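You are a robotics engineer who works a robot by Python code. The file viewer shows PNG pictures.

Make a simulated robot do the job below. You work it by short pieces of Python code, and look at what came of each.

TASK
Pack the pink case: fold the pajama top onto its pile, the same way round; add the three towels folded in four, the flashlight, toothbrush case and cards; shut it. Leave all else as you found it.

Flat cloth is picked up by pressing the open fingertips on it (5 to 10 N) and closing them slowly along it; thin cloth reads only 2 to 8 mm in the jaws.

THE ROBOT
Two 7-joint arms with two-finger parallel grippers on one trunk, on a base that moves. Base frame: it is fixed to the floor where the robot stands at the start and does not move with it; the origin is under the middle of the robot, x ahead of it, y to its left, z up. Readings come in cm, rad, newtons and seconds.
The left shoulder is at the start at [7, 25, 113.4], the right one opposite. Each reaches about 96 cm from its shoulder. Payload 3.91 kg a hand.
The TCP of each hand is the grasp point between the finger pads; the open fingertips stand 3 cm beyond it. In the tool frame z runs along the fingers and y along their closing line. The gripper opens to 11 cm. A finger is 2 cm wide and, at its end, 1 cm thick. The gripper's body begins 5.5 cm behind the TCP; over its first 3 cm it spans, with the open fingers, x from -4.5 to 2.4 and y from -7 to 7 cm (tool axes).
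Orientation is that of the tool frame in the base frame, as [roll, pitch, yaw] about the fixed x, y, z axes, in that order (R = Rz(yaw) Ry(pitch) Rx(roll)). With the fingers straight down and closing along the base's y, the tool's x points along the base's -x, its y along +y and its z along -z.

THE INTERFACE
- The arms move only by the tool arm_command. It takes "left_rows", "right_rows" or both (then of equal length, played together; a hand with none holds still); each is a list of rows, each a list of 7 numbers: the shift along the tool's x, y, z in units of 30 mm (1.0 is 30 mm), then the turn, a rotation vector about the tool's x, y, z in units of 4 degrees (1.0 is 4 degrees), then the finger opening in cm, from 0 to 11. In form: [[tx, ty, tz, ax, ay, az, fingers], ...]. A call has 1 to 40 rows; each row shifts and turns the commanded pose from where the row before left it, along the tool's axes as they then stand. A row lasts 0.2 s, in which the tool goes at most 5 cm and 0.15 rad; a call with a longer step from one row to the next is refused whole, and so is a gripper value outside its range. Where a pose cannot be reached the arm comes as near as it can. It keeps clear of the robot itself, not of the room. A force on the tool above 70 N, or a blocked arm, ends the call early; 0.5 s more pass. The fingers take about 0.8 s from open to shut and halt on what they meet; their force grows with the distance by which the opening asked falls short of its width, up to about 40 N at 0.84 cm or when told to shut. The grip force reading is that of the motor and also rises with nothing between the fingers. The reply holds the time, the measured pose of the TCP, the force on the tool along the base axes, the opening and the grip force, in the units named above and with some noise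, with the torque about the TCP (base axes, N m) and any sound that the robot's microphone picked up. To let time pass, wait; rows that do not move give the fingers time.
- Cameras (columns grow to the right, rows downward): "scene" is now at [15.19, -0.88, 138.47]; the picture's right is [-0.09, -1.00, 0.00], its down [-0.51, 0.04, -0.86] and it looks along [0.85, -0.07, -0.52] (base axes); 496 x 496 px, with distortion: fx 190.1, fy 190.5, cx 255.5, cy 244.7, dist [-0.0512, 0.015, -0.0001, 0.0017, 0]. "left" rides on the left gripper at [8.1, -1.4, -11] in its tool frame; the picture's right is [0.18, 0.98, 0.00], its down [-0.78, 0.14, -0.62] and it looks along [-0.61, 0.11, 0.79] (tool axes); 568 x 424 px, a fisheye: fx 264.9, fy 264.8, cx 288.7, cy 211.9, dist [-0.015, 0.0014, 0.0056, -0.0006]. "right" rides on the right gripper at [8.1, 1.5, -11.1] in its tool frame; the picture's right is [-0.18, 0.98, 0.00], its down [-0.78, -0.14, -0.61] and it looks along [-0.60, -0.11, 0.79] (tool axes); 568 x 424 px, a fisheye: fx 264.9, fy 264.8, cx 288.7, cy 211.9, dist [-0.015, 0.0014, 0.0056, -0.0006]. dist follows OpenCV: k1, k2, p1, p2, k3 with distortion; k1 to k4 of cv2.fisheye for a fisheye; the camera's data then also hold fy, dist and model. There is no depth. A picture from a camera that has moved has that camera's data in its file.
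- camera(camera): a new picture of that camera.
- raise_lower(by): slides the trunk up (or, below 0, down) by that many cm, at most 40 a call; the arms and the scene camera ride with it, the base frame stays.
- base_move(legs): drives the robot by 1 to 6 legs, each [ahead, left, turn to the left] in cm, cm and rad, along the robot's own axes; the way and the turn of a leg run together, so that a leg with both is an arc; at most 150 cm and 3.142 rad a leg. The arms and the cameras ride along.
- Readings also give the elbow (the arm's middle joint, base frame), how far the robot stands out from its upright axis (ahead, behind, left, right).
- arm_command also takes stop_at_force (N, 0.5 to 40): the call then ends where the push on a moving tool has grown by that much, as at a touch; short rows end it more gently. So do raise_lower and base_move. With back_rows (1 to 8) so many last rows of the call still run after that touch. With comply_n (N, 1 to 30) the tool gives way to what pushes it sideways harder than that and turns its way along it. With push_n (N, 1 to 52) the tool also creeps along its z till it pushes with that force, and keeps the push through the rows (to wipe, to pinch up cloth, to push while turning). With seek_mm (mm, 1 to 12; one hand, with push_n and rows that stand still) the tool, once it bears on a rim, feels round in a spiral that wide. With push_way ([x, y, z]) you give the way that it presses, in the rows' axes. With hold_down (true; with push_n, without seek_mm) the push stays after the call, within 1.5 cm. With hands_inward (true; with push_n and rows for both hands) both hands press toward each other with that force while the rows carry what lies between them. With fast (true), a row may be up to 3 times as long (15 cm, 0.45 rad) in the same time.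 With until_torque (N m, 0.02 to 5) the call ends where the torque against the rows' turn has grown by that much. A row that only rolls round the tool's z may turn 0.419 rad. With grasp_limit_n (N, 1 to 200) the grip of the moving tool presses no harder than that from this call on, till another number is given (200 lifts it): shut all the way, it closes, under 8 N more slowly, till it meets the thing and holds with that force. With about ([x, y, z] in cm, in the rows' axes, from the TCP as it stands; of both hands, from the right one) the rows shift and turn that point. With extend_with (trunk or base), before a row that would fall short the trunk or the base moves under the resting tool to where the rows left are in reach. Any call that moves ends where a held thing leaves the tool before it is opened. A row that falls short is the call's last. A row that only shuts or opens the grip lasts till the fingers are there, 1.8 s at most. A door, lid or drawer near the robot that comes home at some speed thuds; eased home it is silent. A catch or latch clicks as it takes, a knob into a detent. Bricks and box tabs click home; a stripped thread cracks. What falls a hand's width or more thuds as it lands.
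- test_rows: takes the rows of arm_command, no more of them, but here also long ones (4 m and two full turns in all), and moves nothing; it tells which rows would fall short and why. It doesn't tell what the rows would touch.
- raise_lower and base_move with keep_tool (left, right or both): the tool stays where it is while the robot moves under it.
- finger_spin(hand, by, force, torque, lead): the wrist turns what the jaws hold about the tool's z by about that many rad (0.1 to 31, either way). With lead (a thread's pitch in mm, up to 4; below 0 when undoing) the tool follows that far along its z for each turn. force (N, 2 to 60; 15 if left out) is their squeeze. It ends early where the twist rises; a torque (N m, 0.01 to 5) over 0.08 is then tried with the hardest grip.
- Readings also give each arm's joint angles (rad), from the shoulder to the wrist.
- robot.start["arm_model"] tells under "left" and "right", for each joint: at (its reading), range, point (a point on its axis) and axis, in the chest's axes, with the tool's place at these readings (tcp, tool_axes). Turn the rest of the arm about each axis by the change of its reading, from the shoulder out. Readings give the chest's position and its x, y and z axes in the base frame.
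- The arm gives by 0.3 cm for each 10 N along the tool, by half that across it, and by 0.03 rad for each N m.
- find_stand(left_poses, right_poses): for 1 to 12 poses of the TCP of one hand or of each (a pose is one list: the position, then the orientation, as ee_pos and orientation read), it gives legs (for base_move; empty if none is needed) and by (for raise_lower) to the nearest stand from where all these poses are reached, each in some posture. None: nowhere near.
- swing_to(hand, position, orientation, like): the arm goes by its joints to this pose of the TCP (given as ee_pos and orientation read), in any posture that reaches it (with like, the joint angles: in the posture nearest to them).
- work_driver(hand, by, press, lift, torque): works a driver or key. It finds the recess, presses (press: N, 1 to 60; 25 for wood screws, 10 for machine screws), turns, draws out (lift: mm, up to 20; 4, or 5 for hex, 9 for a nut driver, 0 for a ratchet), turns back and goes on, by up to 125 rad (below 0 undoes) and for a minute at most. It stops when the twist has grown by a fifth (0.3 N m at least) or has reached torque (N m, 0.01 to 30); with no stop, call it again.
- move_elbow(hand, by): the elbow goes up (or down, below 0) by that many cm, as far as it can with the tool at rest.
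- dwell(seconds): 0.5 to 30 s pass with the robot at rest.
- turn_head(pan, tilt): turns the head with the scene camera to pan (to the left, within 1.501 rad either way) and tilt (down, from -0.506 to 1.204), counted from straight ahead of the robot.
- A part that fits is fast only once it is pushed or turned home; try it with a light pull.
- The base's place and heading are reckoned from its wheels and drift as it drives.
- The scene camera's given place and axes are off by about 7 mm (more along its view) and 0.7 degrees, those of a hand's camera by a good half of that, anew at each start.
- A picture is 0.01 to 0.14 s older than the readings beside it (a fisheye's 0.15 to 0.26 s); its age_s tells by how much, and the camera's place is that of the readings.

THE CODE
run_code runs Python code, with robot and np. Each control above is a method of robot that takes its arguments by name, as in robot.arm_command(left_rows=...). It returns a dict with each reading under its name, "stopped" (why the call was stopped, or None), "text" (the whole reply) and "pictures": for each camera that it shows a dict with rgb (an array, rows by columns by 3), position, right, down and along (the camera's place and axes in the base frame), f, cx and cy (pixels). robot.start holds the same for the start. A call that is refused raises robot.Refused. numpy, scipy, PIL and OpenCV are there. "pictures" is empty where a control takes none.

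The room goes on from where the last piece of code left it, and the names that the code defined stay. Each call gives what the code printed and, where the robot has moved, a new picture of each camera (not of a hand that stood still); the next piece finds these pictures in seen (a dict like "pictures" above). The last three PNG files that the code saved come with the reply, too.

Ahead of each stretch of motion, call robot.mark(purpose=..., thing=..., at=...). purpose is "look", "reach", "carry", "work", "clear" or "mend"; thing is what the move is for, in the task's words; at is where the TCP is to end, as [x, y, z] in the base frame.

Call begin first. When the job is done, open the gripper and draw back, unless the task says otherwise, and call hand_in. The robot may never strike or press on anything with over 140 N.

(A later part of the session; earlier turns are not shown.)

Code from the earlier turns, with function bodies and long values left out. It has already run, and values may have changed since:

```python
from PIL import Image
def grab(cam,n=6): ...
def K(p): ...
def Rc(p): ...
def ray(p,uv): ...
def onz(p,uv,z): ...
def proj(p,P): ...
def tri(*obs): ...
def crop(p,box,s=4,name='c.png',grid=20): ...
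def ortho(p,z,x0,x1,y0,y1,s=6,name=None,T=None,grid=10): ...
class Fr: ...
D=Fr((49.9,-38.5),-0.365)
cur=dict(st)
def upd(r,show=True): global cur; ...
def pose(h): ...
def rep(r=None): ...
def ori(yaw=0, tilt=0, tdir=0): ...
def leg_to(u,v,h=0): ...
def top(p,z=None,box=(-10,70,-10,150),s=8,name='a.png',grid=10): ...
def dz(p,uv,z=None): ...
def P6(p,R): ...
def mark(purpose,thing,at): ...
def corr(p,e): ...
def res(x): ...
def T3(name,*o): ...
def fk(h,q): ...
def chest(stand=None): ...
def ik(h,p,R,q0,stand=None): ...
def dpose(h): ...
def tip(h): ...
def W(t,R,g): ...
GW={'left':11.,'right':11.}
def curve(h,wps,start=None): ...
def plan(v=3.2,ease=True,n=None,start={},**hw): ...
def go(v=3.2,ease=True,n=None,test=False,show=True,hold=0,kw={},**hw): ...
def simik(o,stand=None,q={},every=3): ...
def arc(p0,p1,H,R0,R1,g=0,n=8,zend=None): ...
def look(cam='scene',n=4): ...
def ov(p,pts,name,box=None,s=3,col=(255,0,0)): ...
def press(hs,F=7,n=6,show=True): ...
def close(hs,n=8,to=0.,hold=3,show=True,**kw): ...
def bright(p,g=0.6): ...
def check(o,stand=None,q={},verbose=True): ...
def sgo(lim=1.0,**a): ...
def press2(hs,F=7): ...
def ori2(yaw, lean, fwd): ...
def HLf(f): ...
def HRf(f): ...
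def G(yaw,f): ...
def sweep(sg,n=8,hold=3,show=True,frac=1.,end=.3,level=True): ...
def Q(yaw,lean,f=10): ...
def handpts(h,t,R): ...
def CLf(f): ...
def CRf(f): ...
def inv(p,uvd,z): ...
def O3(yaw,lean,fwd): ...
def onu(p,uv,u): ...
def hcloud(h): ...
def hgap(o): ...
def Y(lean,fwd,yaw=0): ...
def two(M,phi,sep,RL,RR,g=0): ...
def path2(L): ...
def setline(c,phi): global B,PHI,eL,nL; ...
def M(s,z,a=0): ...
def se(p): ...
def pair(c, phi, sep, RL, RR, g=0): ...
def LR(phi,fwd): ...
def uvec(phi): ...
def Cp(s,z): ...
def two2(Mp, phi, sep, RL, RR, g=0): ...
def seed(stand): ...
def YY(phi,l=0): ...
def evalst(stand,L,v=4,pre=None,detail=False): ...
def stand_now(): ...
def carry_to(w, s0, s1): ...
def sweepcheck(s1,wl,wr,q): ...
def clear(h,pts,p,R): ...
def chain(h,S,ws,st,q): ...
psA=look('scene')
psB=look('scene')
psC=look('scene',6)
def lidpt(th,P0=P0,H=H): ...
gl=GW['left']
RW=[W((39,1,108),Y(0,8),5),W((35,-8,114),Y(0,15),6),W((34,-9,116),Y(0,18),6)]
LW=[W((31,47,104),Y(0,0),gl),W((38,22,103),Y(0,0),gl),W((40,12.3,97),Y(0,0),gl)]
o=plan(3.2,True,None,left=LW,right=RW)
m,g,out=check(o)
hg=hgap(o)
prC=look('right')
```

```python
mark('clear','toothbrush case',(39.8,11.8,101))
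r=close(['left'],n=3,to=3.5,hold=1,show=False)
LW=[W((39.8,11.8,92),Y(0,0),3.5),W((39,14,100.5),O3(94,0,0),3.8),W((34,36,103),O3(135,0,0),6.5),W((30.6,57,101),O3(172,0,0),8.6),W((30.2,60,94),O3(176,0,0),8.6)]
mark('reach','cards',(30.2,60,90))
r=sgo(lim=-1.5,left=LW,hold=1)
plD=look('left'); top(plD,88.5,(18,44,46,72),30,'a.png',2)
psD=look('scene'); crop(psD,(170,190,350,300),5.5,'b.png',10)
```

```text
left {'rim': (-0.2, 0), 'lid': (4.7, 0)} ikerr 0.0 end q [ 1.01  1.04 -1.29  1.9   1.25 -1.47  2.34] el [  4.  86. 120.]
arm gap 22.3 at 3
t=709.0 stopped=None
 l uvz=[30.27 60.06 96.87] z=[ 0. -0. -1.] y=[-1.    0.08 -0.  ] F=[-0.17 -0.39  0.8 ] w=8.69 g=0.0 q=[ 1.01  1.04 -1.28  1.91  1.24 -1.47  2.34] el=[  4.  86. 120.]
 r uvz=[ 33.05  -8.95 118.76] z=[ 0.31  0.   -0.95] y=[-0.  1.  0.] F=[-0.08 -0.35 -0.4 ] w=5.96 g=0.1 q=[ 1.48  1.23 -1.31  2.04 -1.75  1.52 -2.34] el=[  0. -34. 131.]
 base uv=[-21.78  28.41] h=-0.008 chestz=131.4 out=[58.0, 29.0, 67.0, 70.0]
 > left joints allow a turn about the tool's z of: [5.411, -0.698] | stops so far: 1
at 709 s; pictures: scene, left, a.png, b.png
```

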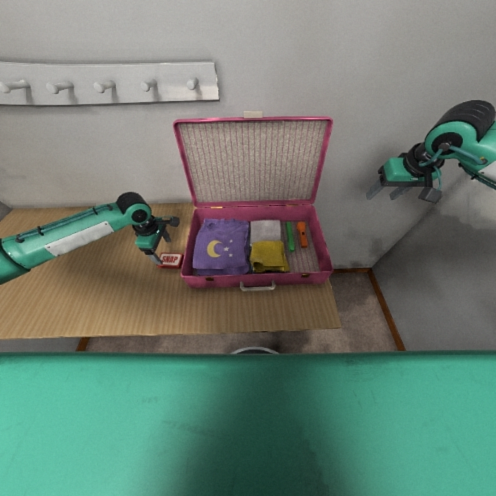

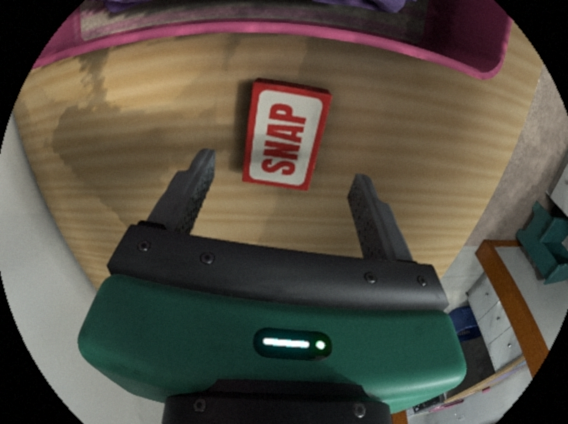

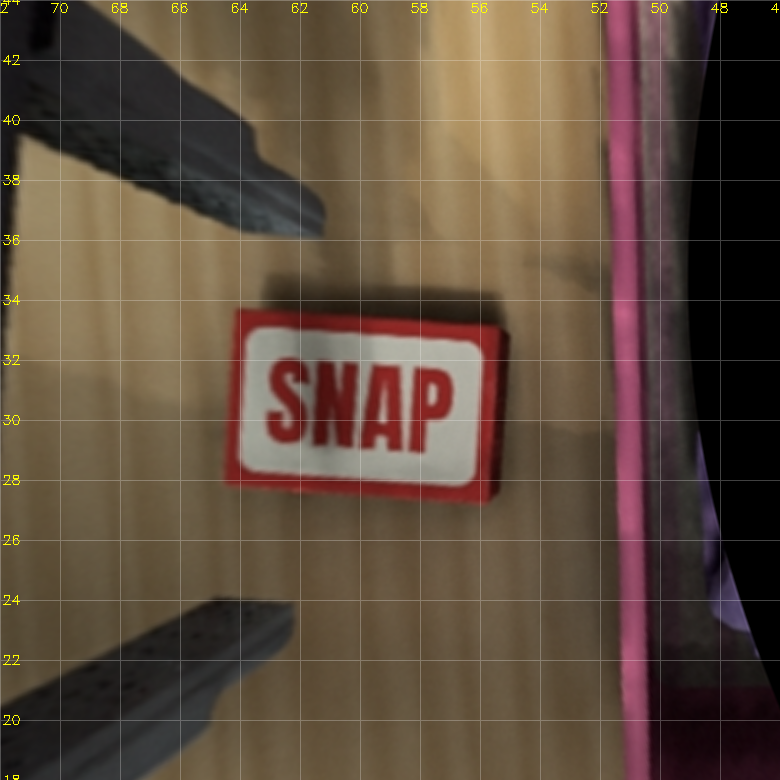

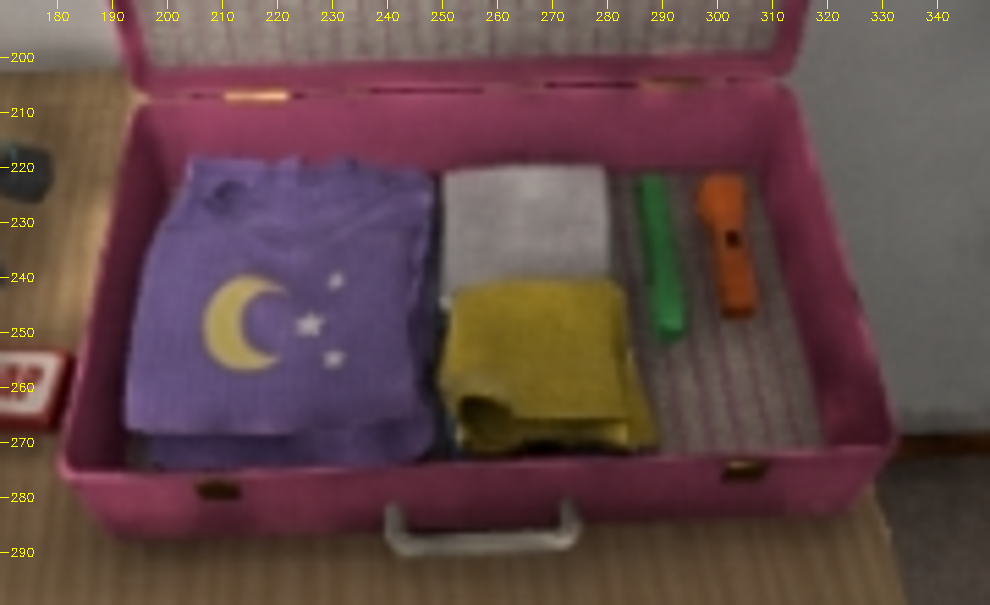

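```python
Rc_=O3(176.2,0,0)
mark('reach','cards',(30.5,60,90))
r=sgo(lim=0.5,v=2.0,left=[W((30.5,60,87.0),Rc_,7.8)],show=False)
r=close(['left'],n=7,to=5.0,hold=3,grasp_limit_n=8)
```

```text
left {'rim': (2.5, 6)} ikerr 0.0 end q [ 0.92  0.99 -1.33  1.8   1.16 -1.36  2.33] el [  5.  85. 118.]
arm gap 50.0 at 6
t=713.2 stopped=None
 l uvz=[30.55 60.02 90.03] z=[-0.  0. -1.] y=[-1.    0.06  0.  ] F=[ 0.44 -0.58  2.8 ] w=5.96 g=10.2 q=[ 0.91  0.99 -1.31  1.81  1.15 -1.36  2.33] el=[  4.  85. 118.]
 r uvz=[ 33.05  -8.97 118.75] z=[ 0.31  0.   -0.95] y=[-0.  1.  0.] F=[-0.12 -0.26 -0.6 ] w=5.96 g=0.0 q=[ 1.48  1.23 -1.31  2.04 -1.75  1.52 -2.34] el=[  0. -34. 131.]
 base uv=[-21.78  28.41] h=-0.008 chestz=131.4 out=[58.0, 29.0, 65.0, 70.0]
 > left joints allow a turn about the tool's z of: [5.411, -0.698] | stops so far: 1
at 713 s; pictures: scene, left
```

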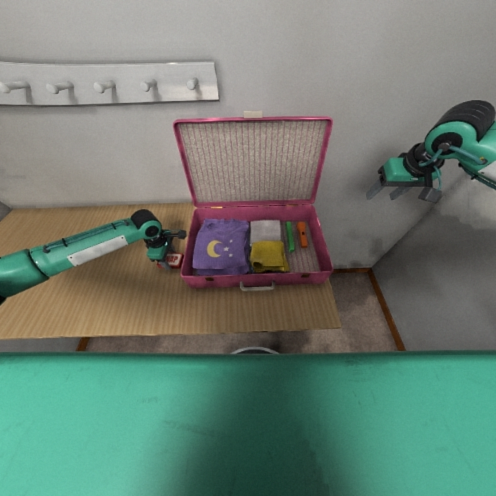

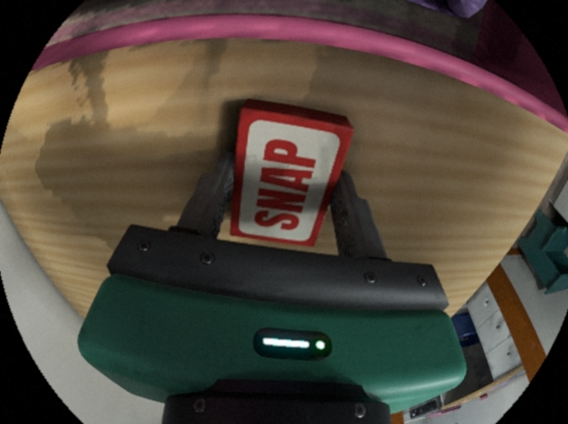

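```python
gl=GW['left']
mark('carry','cards',(27.2,9.6,90.7))
LW=[W((30.5,60,92),Rc_,gl),W((30.3,57.5,100),O3(172,0,0),gl),W((29,36,102.5),O3(135,0,0),gl),W((27.5,13,101),O3(95,0,0),gl),W((27.3,9.6,96.5),O3(90,0,0),gl)]
o=plan(3.2,True,None,left=LW); hgap(o)
r=sgo(lim=1,left=LW,hold=1)
plE=look('left'); top(plE,87.2,(14,44,-4,26),26,'a.png',2)
```

```text
hand gap min 6.6 at 22; end 6.6
left {'rim': (2.5, 0)} ikerr 0.0 end q [ 1.23 -0.11 -1.52  1.39  1.22 -1.59  1.49] el [ 23.  46. 118.]
arm gap 19.4 at 22
t=718.3 stopped=None
 l uvz=[27.35  9.52 99.48] z=[ 0.01 -0.   -1.  ] y=[-0.  1. -0.] F=[-0.17 -0.39  0.2 ] w=5.96 g=10.8 q=[ 1.23 -0.1  -1.52  1.41  1.22 -1.59  1.51] el=[ 23.  47. 118.]
 r uvz=[ 33.04  -9.03 118.73] z=[ 0.31  0.   -0.95] y=[-0.  1.  0.] F=[-0.09 -0.04 -0.6 ] w=5.96 g=0.0 q=[ 1.48  1.22 -1.31  2.05 -1.75  1.52 -2.34] el=[  0. -34. 131.]
 base uv=[-21.78  28.41] h=-0.008 chestz=131.4 out=[57.0, 29.0, 31.0, 70.0]
 > left joints allow a turn about the tool's z of: [4.538, -1.571] | stops so far: 1
at 718 s; pictures: scene, left, a.png
```

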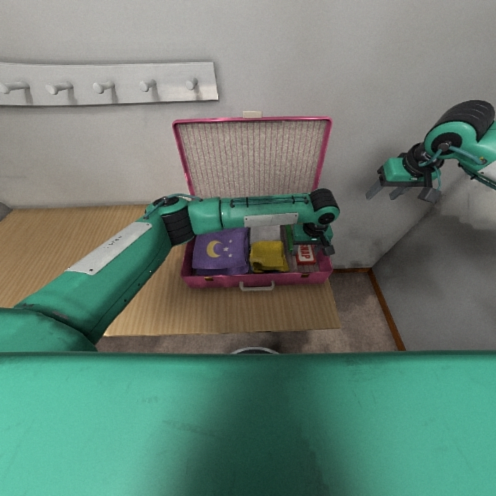

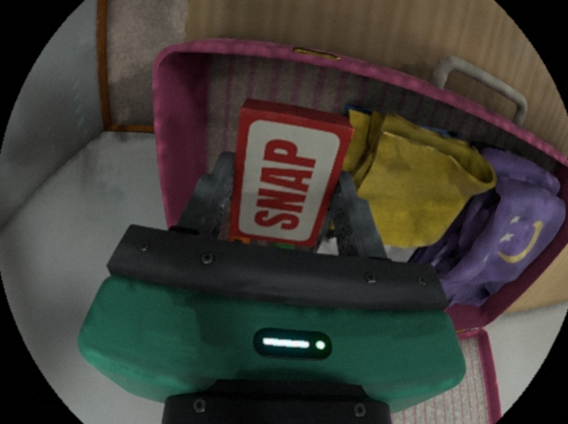

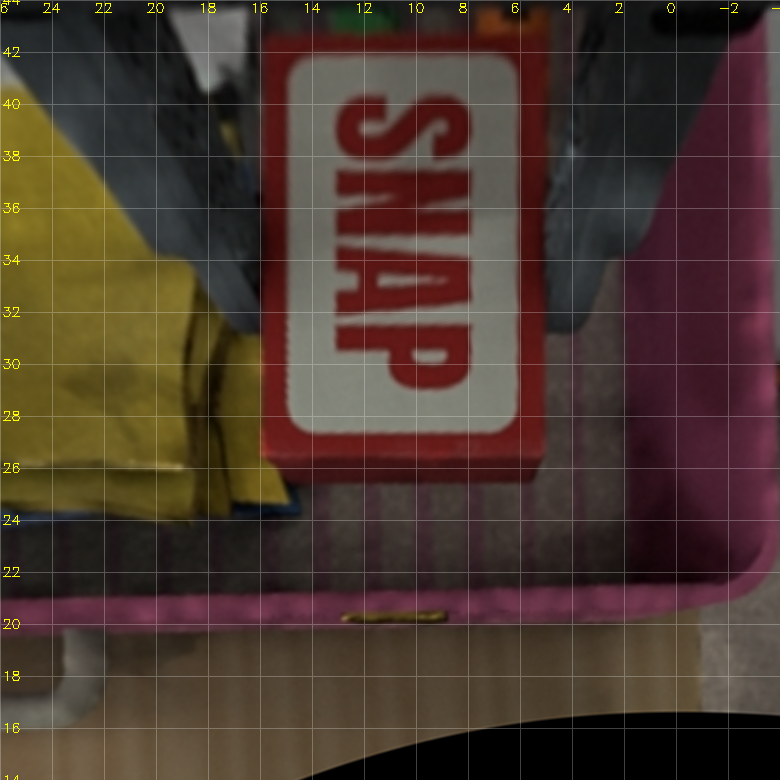

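```python
mark('carry','cards',(27.2,9.2,90.7))
r=sgo(lim=-1.5,v=2.4,left=[W((27.2,9.2,88.8),Y(0,0),gl)],show=False)
r=sgo(lim=-2,v=0.4,ease=False,left=[W((27.2,9.2,87.2),Y(0,0),gl)],kw=dict(stop_at_force=3))
```

```text
left {'rim': (1.3, 6)} ikerr 0.0 end q [ 1.14 -0.13 -1.6   1.29  1.15 -1.48  1.45] el [ 21.  46. 115.]
arm gap 19.3 at 1
left {'rim': (-0.3, 4)} ikerr 0.0 end q [ 1.12 -0.13 -1.62  1.27  1.14 -1.46  1.44] el [ 21.  45. 114.]
arm gap 20.7 at 0
t=721.9 stopped=stopped in row 4 (left hand): the force on the tool changed by as much as was asked; the commanded pose now lies on the row's line, as far along as the tool got
 l uvz=[27.15  9.28 90.71] z=[-0. -0. -1.] y=[-0.  1. -0.] F=[-0.28 -0.11  0.3 ] w=5.96 g=10.2 q=[ 1.13 -0.12 -1.61  1.3   1.14 -1.47  1.46] el=[ 21.  46. 114.]
 r uvz=[ 33.07  -9.08 118.7 ] z=[ 0.31  0.   -0.95] y=[-0.  1.  0.] F=[-0.02 -0.22 -0.5 ] w=5.96 g=0.1 q=[ 1.48  1.22 -1.31  2.05 -1.75  1.52 -2.34] el=[  0. -34. 130.]
 base uv=[-21.78  28.41] h=-0.008 chestz=131.3 out=[58.0, 29.0, 31.0, 70.0]
 > left joints allow a turn about the tool's z of: [4.538, -1.745] | stops so far: 1 | stopped in row 4 (left hand): the force on the tool changed by as much as was asked; the commanded pose now lies on the row's line, as far along as the tool got
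at 722 s; pictures: scene, left
```

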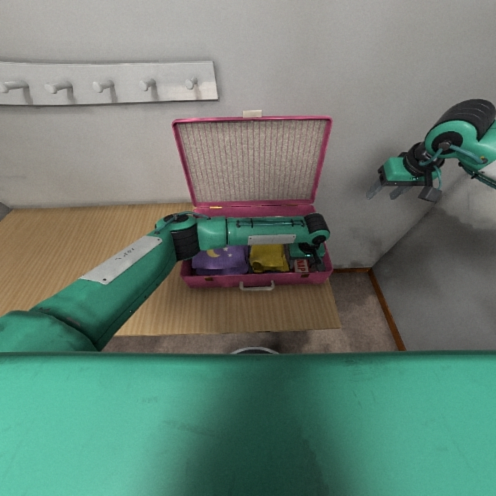

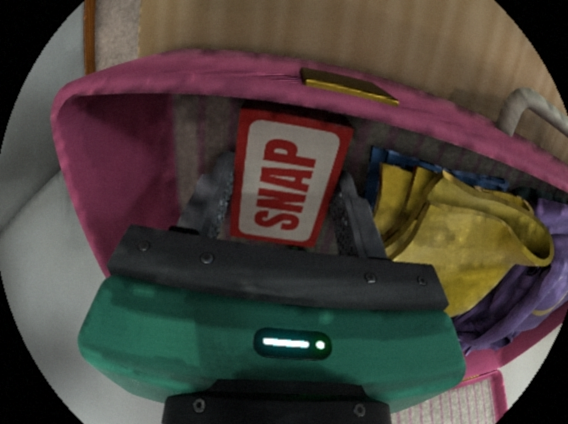

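```python
plF=look('left',6)
crop(bright(plF) if False else plF,(355,120,568,370),4.2,'a.png',20)
crop(plE,(335,80,568,320),4.2,'b.png',20)
T3('loop top',(plF,(551,245)),(plE,(494,177)))
T3('near right corner top layer',(plF,(442,171)),(plE,(385,114)))
```

```text
loop top [24.63 28.35 94.1 ] [0.03, 0.03]
near right corner top layer [23.06 16.53 91.88] [0.14, 0.14]
at 722 s; pictures: a.png, b.png
```

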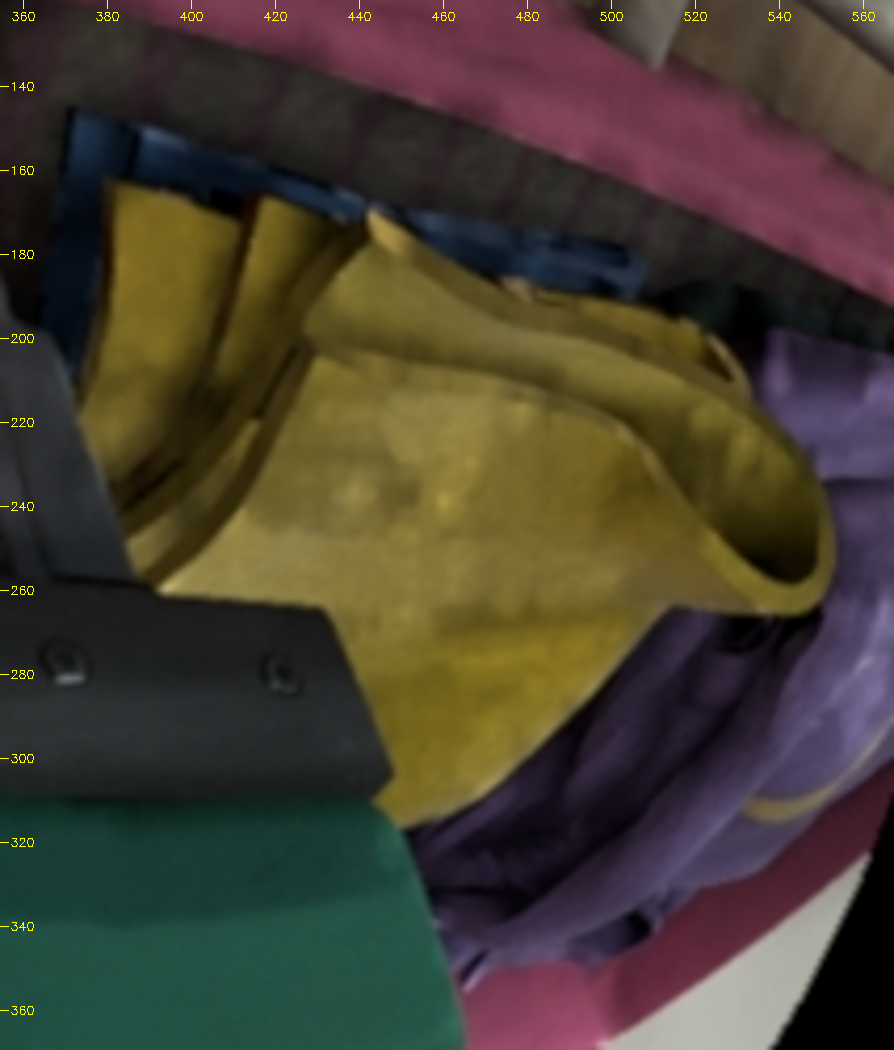

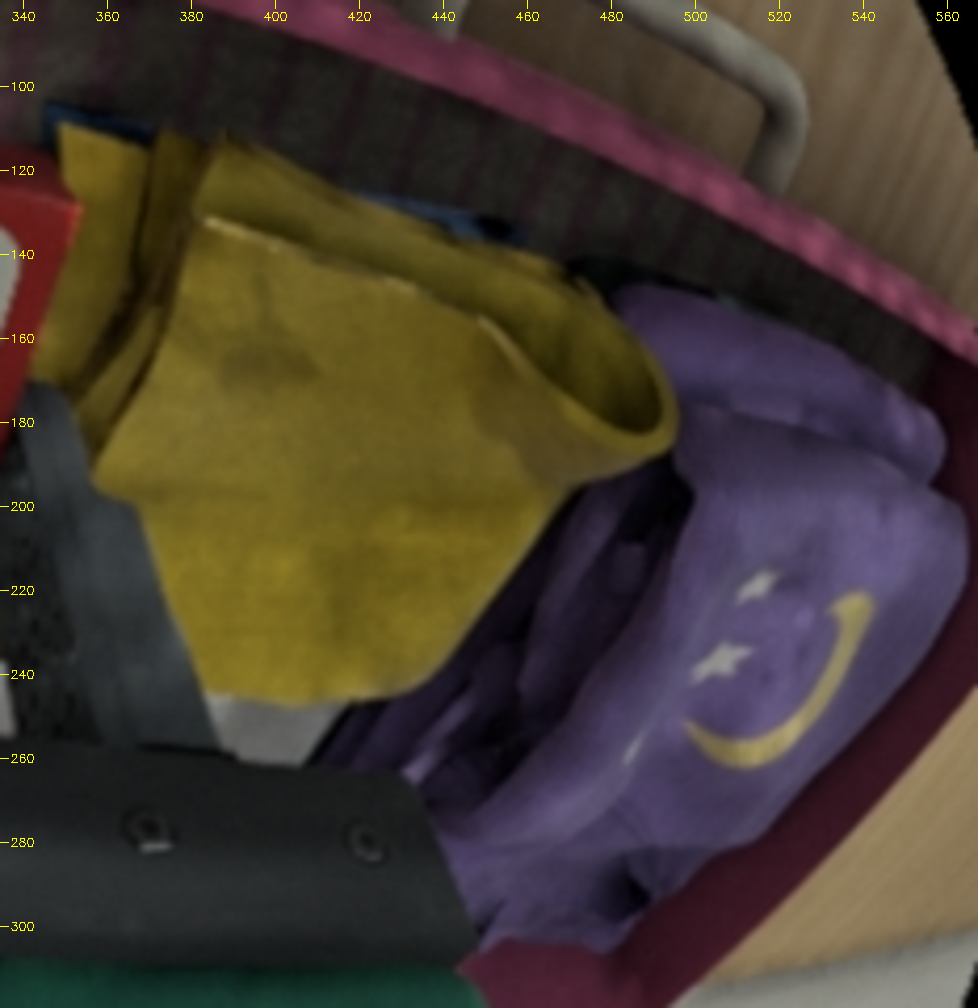

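```python
prD=look('right')
mark('clear','cards',(14,70,111))
r=close(['left'],n=3,to=7.4,hold=1,show=False)
r=sgo(lim=-1.5,v=2.8,left=[W((27.2,9.3,93),Y(0,0),7.4),W((26.8,13,101.5),Y(0,0),7.4)],show=False)
LW=[W((23,36,105),Y(0,0),7.4),W((17,60,107),Y(0,0),7.4),W((14,70,108),Y(0,0),7.4)]
Rt=Y(0,28)
RW=[W((38,-2,126),Y(0,21),7),W((47,17,136),Y(0,26),8.5),W((53.8,26.8,136),Rt,8.8)]
o=plan(3.2,True,None,left=LW,right=RW); m,g,out=check(o); hg=hgap(o)
print(robot.test_rows(**{h+'_rows':o[h]['rows'] for h in o})['text'])
```

```text
left {'rim': (0.2, 0)} ikerr 0.0 end q [ 1.29 -0.02 -1.47  1.55  1.28 -1.67  1.54] el [ 24.  50. 120.]
arm gap 19.4 at 4
left {} ikerr 0.0 end q [ 1.22  1.64 -1.28  2.35  1.55 -1.51  0.72] el [-15.  93. 132.]
right {} ikerr 0.0 end q [ 1.84  0.15 -1.34  1.11 -1.85  1.64 -2.22] el [ 23.  -1. 142.]
arm gap 22.7 at 0
hand gap min 10.2 at 0; end 41.7
every row is in reach
at 725 s; pictures: scene, left
```

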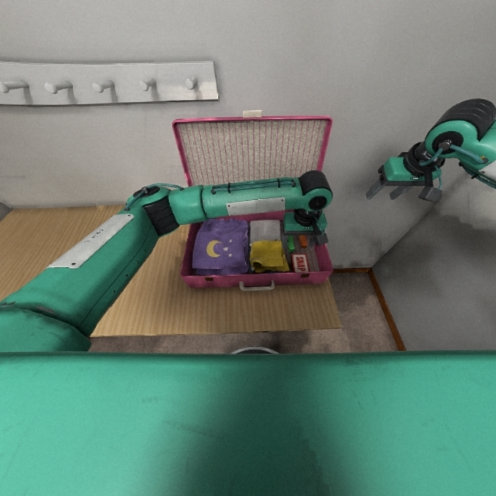

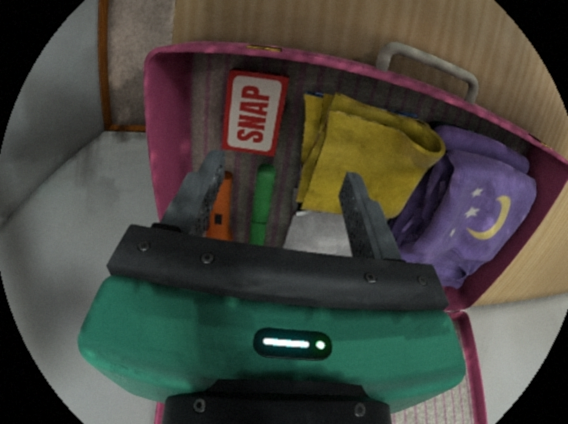

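```python
mark('reach','lid of the pink case',(57,26.8,131))
r=sgo(left=LW,right=RW,hold=1)
prE=look('right',6); psE=look('scene',6)
Image.fromarray(prE['rgb']).resize((1136,848),Image.BICUBIC).save('a.png')
crop(psE,(165,190,350,300),5.5,'b.png',10)
```

```text
left {} ikerr 0.0 end q [ 1.22  1.64 -1.28  2.35  1.55 -1.51  0.72] el [-15.  93. 132.]
right {} ikerr 0.0 end q [ 1.84  0.15 -1.34  1.11 -1.85  1.64 -2.22] el [ 23.  -1. 142.]
arm gap 22.7 at 0
t=730.4 stopped=None
 l uvz=[ 13.84  69.88 111.01] z=[-0.  0. -1.] y=[-0.  1.  0.] F=[-0.4  -0.37  0.8 ] w=7.45 g=0.1 q=[ 1.17  1.65 -1.22  2.37  1.55 -1.51  0.74] el=[-15.  93. 132.]
 r uvz=[ 52.45  26.81 138.58] z=[ 0.47  0.   -0.88] y=[-0.  1.  0.] F=[-0.12 -0.26 -0.6 ] w=8.76 g=0.0 q=[ 1.84  0.16 -1.34  1.13 -1.85  1.65 -2.22] el=[ 23.  -2. 142.]
 base uv=[-21.78  28.41] h=-0.008 chestz=131.2 out=[77.0, 29.0, 73.0, 38.0]
 > left joints allow a turn about the tool's z of: [3.665, -2.269] | right joints allow a turn about the tool's z of: [5.411, -0.698] | stops so far: 1
at 730 s; pictures: scene, right, left, a.png, b.png
```

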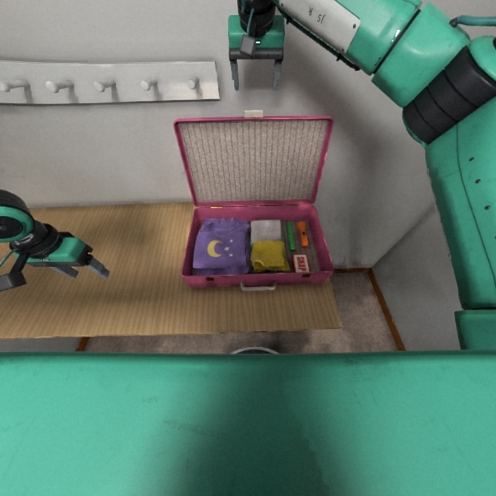

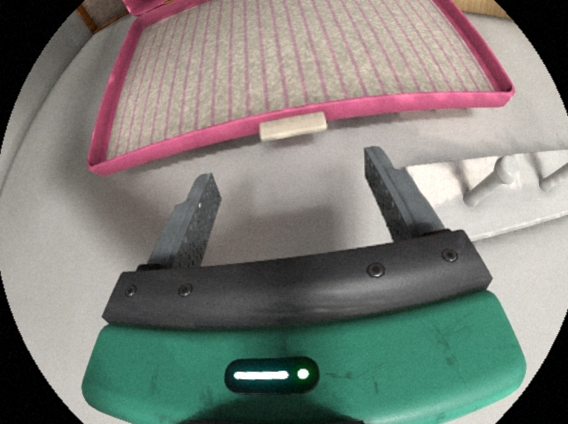

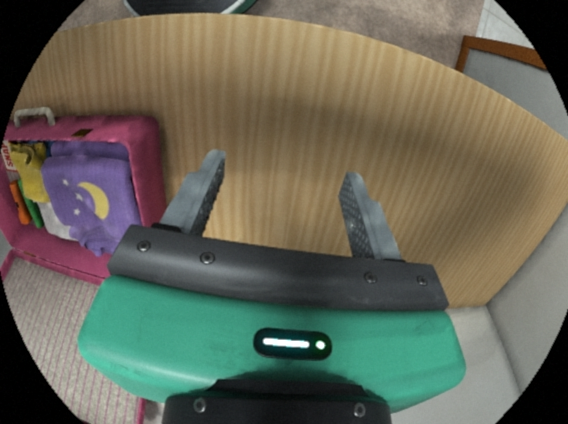

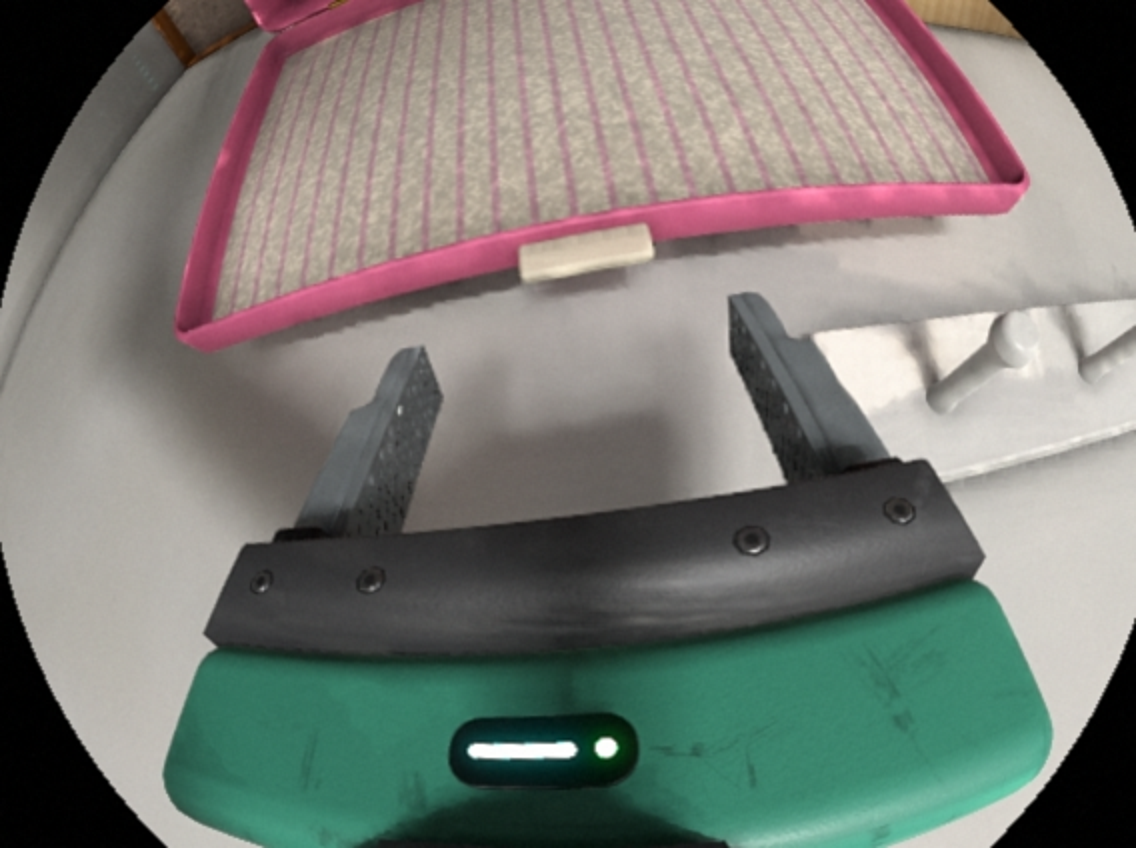

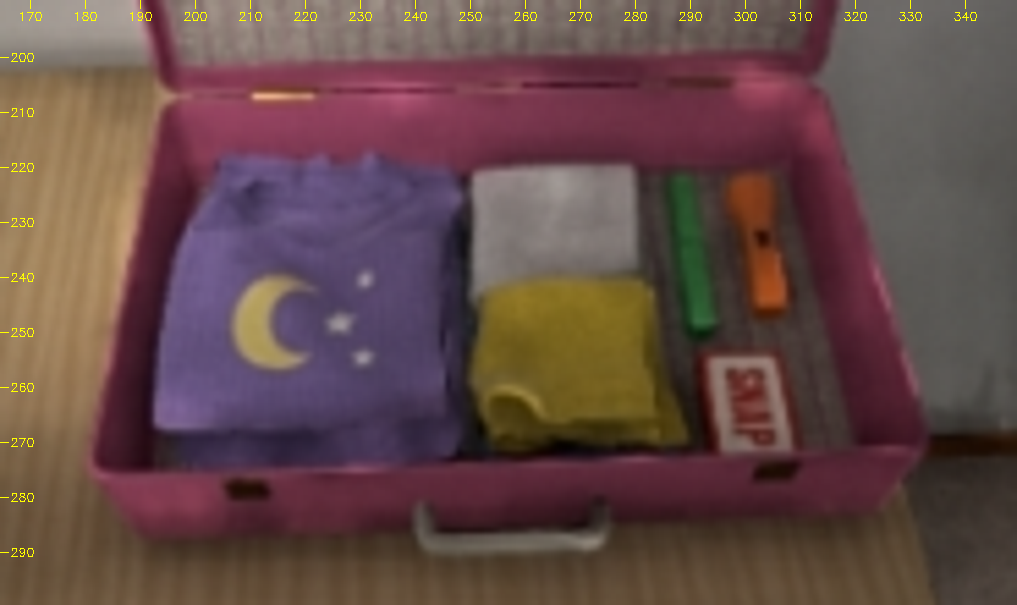

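```python
crop(prE,(245,95,345,155),10,'a.png',5)
crop(prD,(490,270,568,340),11,'b.png',5)
crop(prE,(75,135,135,190),9,'c.png',5)
print(D.d(prE['position']),D.d(prD['position']))
```

```text
[ 40.22  28.29 144.36] [ 22.03  -7.62 126.46]
at 730 s; pictures: a.png, b.png, c.png
```

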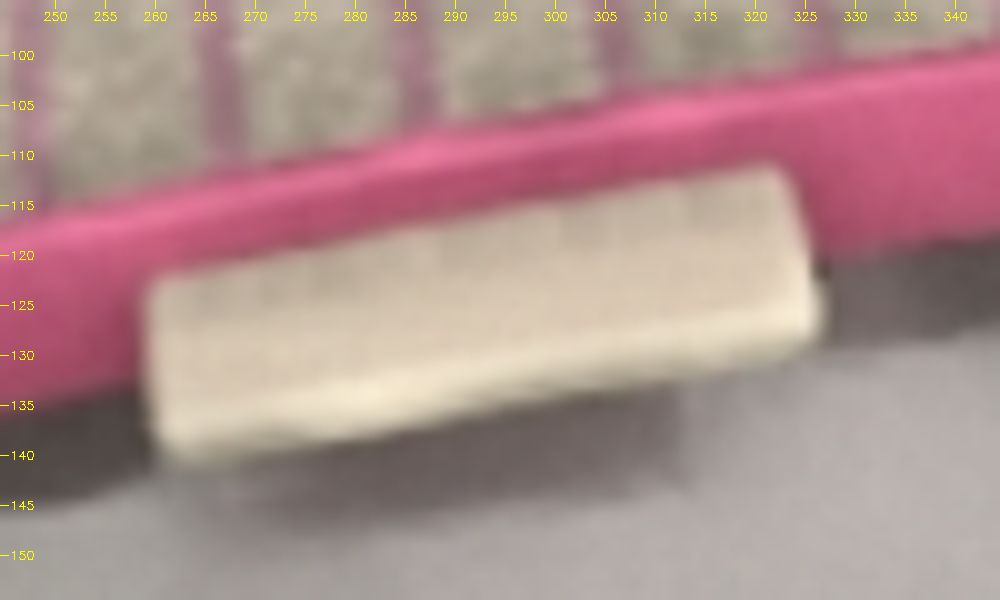

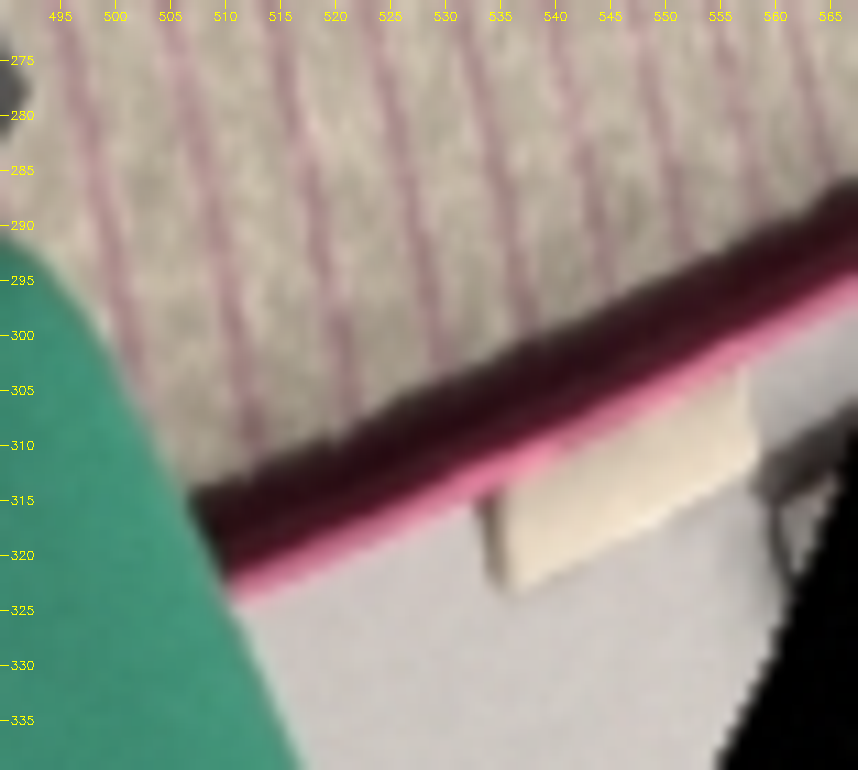

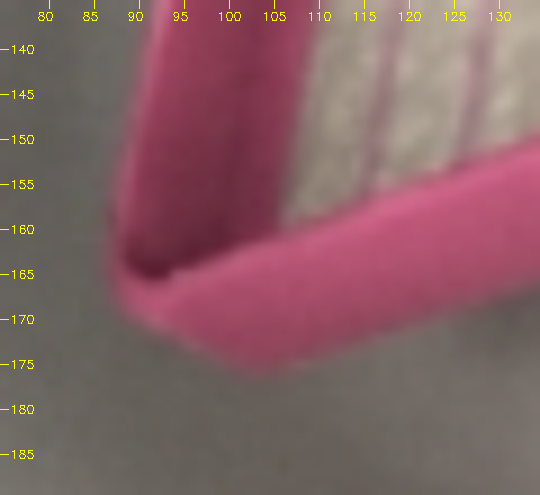

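```python
a=T3('tab top right(front face)',(prE,(259.8,137.3)),(prD,(535.8,323.5)))
b=T3('tab top left',(prE,(326.3,125.0)),(prD,(558.8,311.5)))
T3('tab top right w scene',(prE,(259.8,137.3)),(psC,(262.5,110.4)))
T3('tab top left w scene',(prE,(326.3,125.0)),(psC,(243.4,110.4)))
T3('tab top right w sceneA',(prE,(259.8,137.3)),(psA,(388.3,109.4)))
T3('tab top left w sceneA',(prE,(326.3,125.0)),(psA,(370.4,109.3)))
def rayd(p,uv):
    c=D.d(p['position']); x=dz(p,uv,c[2]-10); d=x-c; return c,d/np.linalg.norm(d)
for nm,uv in dict(tabbaseR=(259.3,122.3),tabbaseL=(322.8,110.3),tabtopR=(259.8,137.3),tabtopL=(326.3,125),tabbackR=(261,141.8),tabbackL=(326,129.7),rimfront=(289,108.3),rimback=(335,119),rimback2=(250,135)).items():
    c,d=rayd(prE,uv); print(nm,[ (c+d*(z-c[2])/d[2]).round(2).tolist() for z in(126.5,127.5,129.5,130)])
```

```text
tab top right(front face) [ 57.78  24.16 128.88] [0.14, 0.14]
tab top left [ 57.58  30.09 128.9 ] [0.13, 0.13]
tab top right w scene [ 56.94  24.31 129.53] [0.11, 0.11]
tab top left w scene [ 56.47  29.99 129.75] [0.07, 0.07]
tab top right w sceneA [ 56.81  24.5  129.66] [0.07, 0.07]
tab top left w sceneA [ 56.85  30.14 129.53] [0.1, 0.1]
tabbaseR [[58.12, 24.13, 126.5], [57.12, 24.36, 127.5], [55.12, 24.83, 129.5], [54.62, 24.95, 130.0]]
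tabbaseL [[57.95, 30.22, 126.5], [56.96, 30.11, 127.5], [54.97, 29.89, 129.5], [54.48, 29.84, 130.0]]
tabtopR [[60.29, 23.64, 126.5], [59.16, 23.9, 127.5], [56.92, 24.42, 129.5], [56.36, 24.55, 130.0]]
tabtopL [[60.09, 30.44, 126.5], [58.98, 30.32, 127.5], [56.75, 30.08, 129.5], [56.2, 30.02, 130.0]]
tabbackR [[61.02, 23.58, 126.5], [59.86, 23.84, 127.5], [57.53, 24.37, 129.5], [56.95, 24.5, 130.0]]
tabbackL [[60.8, 30.38, 126.5], [59.65, 30.26, 127.5], [57.35, 30.03, 129.5], [56.77, 29.97, 130.0]]
rimfront [[57.01, 27.17, 126.5], [56.07, 27.24, 127.5], [54.19, 27.36, 129.5], [53.72, 27.39, 130.0]]
rimback [[59.38, 31.34, 126.5], [58.31, 31.17, 127.5], [56.16, 30.83, 129.5], [55.63, 30.74, 130.0]]
rimback2 [[59.65, 22.78, 126.5], [58.56, 23.09, 127.5], [56.39, 23.71, 129.5], [55.85, 23.86, 130.0]]
at 730 s; pictures: none, as the robot has not moved
```

```python
Rt=Y(0,21,1.3); PV=np.array([57.72,27.15,128.45])
t_=PV+0.5*Rt[:,2]
mark('reach','lid of the pink case',t_-3*Rt[:,2])
r=sgo(lim=-12,v=1.8,right=[W(t_-1.6*Rt[:,2],Rt,8.0)],hold=1)
prF=look('right',6)
crop(prF,(200,110,380,230),6,'a.png',10)
```

```text
right {'bwall': (5.3, 7), 'pegs': (7.0, 7)} ikerr 0.0 end q [ 1.76  0.08 -1.36  0.9  -1.82  1.6  -2.37] el [ 24.   2. 139.]
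arm gap 50.0 at 7
t=732.3 stopped=None
 l uvz=[ 13.83  69.89 111.04] z=[-0.  0. -1.] y=[-0.  1.  0.] F=[-0.27 -0.42  0.6 ] w=7.45 g=0.0 q=[ 1.17  1.65 -1.22  2.37  1.55 -1.51  0.74] el=[-15.  93. 132.]
 r uvz=[ 56.2   27.09 132.3 ] z=[ 0.36  0.   -0.93] y=[-0.02  1.   -0.  ] F=[-0.02 -0.22 -0.6 ] w=8.17 g=0.1 q=[ 1.77  0.09 -1.37  0.93 -1.82  1.61 -2.35] el=[ 24.   1. 140.]
 base uv=[-21.78  28.41] h=-0.008 chestz=131.2 out=[80.0, 29.0, 73.0, 34.0]
 > right joints allow a turn about the tool's z of: [5.585, -0.524] | stops so far: 1
at 732 s; pictures: scene, right, a.png
```

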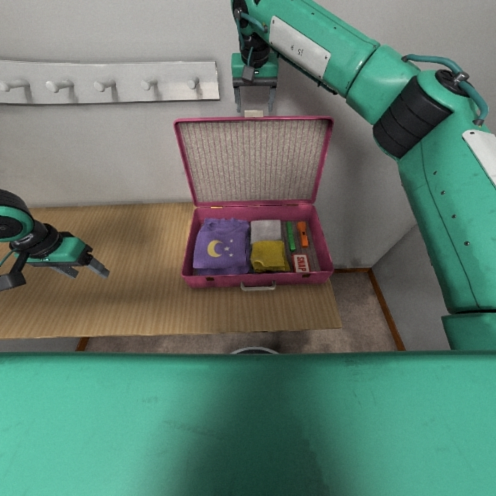

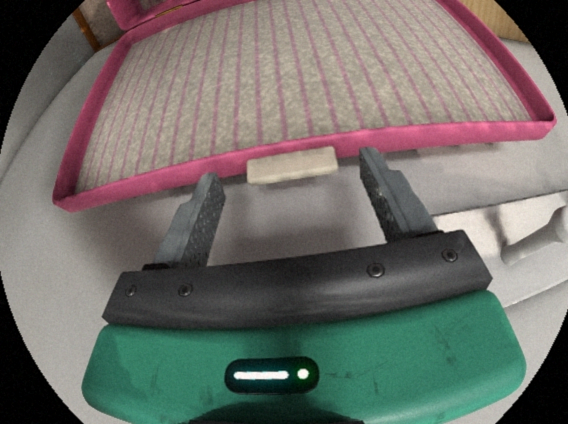

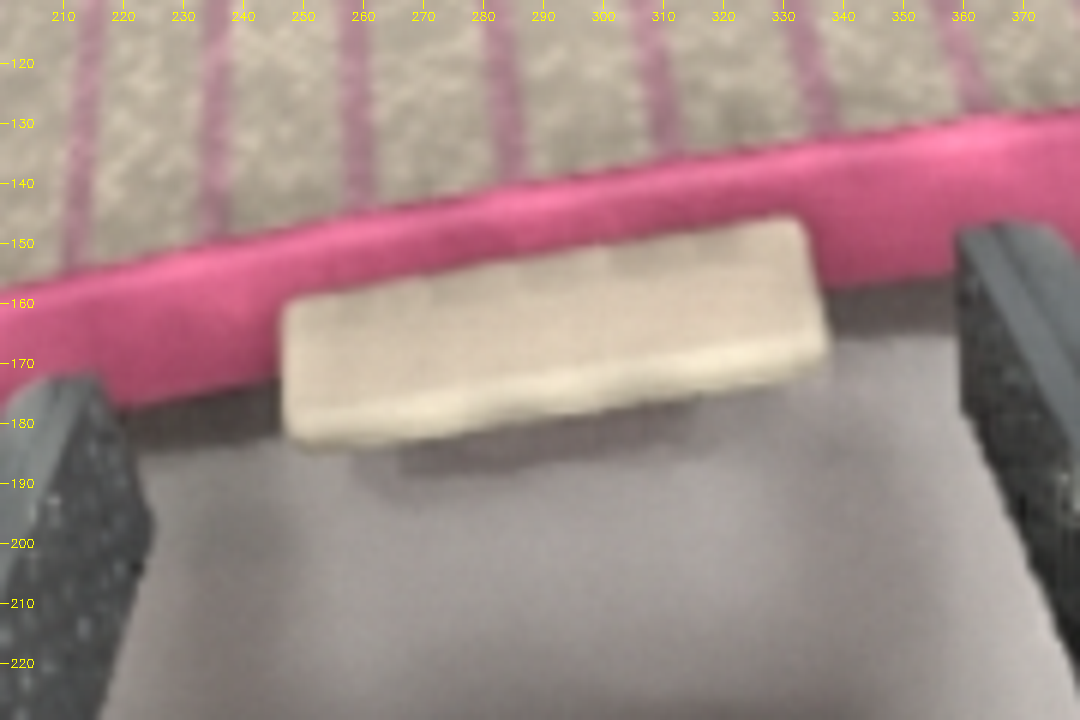

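```python
T3('topR',(prF,(247,180.3)),(prD,(535.8,323.5))); T3('topL',(prF,(337.3,165.3)),(prD,(558.8,311.5)))
T3('topR FE',(prF,(247,180.3)),(prE,(259.8,137.3))); T3('topL FE',(prF,(337.3,165.3)),(prE,(326.3,125.0)))
T3('baseR FE',(prF,(246.5,159.5)),(prE,(259.3,122.3))); T3('baseL FE',(prF,(333,145)),(prE,(322.8,110.3)))
def atw(p,a,b,w):
    c,d1=rayd(p,a); _,d2=rayd(p,b); ax=np.array([-np.sin(np.radians(1.3)),np.cos(np.radians(1.3)),0])
    A=np.c_[d2,-d1]; s=np.linalg.lstsq(A,w*ax,rcond=None)[0]; return (c+s[1]*d1).round(2),(c+s[0]*d2).round(2)
for w in(5.8,6.0):
    print(w,'top',atw(prF,(247,180.3),(337.3,165.3),w),'base',atw(prF,(246.5,159.5),(333,145),w),'back',atw(prF,(247.6,185.3),(337.6,170.8),w))
print('finger near corners',atw(prF,(215.5,172),(359,147.5),8.15),'far corners',atw(prF,(225.5,197),(360,177),8.15),'tip',tip('right'))
```

```text
topR [ 57.87  24.26 128.86] [0.17, 0.17]
topL [ 57.61  30.14 128.89] [0.15, 0.15]
topR FE [ 58.77  24.02 127.9 ] [0.04, 0.04]
topL FE [ 57.02  30.14 129.24] [0.03, 0.03]
baseR FE [ 58.06  24.16 126.59] [0.02, 0.02]
baseL FE [ 55.17  29.92 129.29] [0.01, 0.01]
5.8 top (array([ 57.57,  24.42, 128.92]), array([ 57.42,  30.22, 128.89])) base (array([ 57.29,  24.41, 127.36]), array([ 57.15,  30.21, 127.35])) back (array([ 57.82,  24.4 , 129.14]), array([ 57.67,  30.19, 129.12]))
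6.0 top (array([ 58.02,  24.28, 128.56]), array([ 57.85,  30.28, 128.53])) base (array([ 57.72,  24.27, 126.94]), array([ 57.58,  30.27, 126.94])) back (array([ 58.27,  24.26, 128.79]), array([ 58.12,  30.25, 128.77]))
finger near corners (array([ 55.42,  23.16, 129.69]), array([ 55.2 ,  31.31, 129.66])) far corners (array([ 57.19,  23.18, 130.26]), array([ 57.04,  31.33, 130.29])) tip [ 57.29  27.1  129.5 ]
at 732 s; pictures: none, as the robot has not moved
```

```python
PV=np.array([57.9,27.22,128.35]); t_=PV+0.55*Rt[:,2]
r=sgo(lim=-12,v=0.5,ease=False,right=[W(t_,Rt,7.2)],kw=dict(stop_at_force=3),show=False)
print(r['stopped'],tip('right'))
r=close(['right'],n=5,to=4.5,hold=3,grasp_limit_n=25)
prG=look('right',6); crop(prG,(200,110,380,250),5.5,'a.png',10)
psG=look('scene',6); crop(psG,(223,80,283,130),15,'b.png',5)
```

```text
right {'bwall': (4.6, 4), 'pegs': (6.9, 4)} ikerr 0.0 end q [ 1.74  0.07 -1.38  0.88 -1.83  1.58 -2.38] el [ 24.   2. 139.]
arm gap 50.0 at 4
None [ 58.11  27.35 127.85]
t=735.5 stopped=None
 l uvz=[ 13.85  69.91 111.02] z=[-0.  0. -1.] y=[-0.  1.  0.] F=[-0.3  -0.33  0.6 ] w=7.45 g=0.0 q=[ 1.17  1.65 -1.22  2.37  1.55 -1.51  0.74] el=[-15.  93. 132.]
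 r uvz=[ 56.98  27.26 130.64] z=[ 0.35  0.01 -0.94] y=[-0.03  1.   -0.  ] F=[-3.42 -1.41 -0.6 ] w=5.98 g=23.6 q=[ 1.75  0.07 -1.38  0.89 -1.82  1.58 -2.37] el=[ 24.   2. 139.]
 base uv=[-21.78  28.41] h=-0.008 chestz=131.2 out=[81.0, 29.0, 73.0, 34.0]
 > right joints allow a turn about the tool's z of: [5.585, -0.524] | stops so far: 1
at 736 s; pictures: scene, right, a.png, b.png
```

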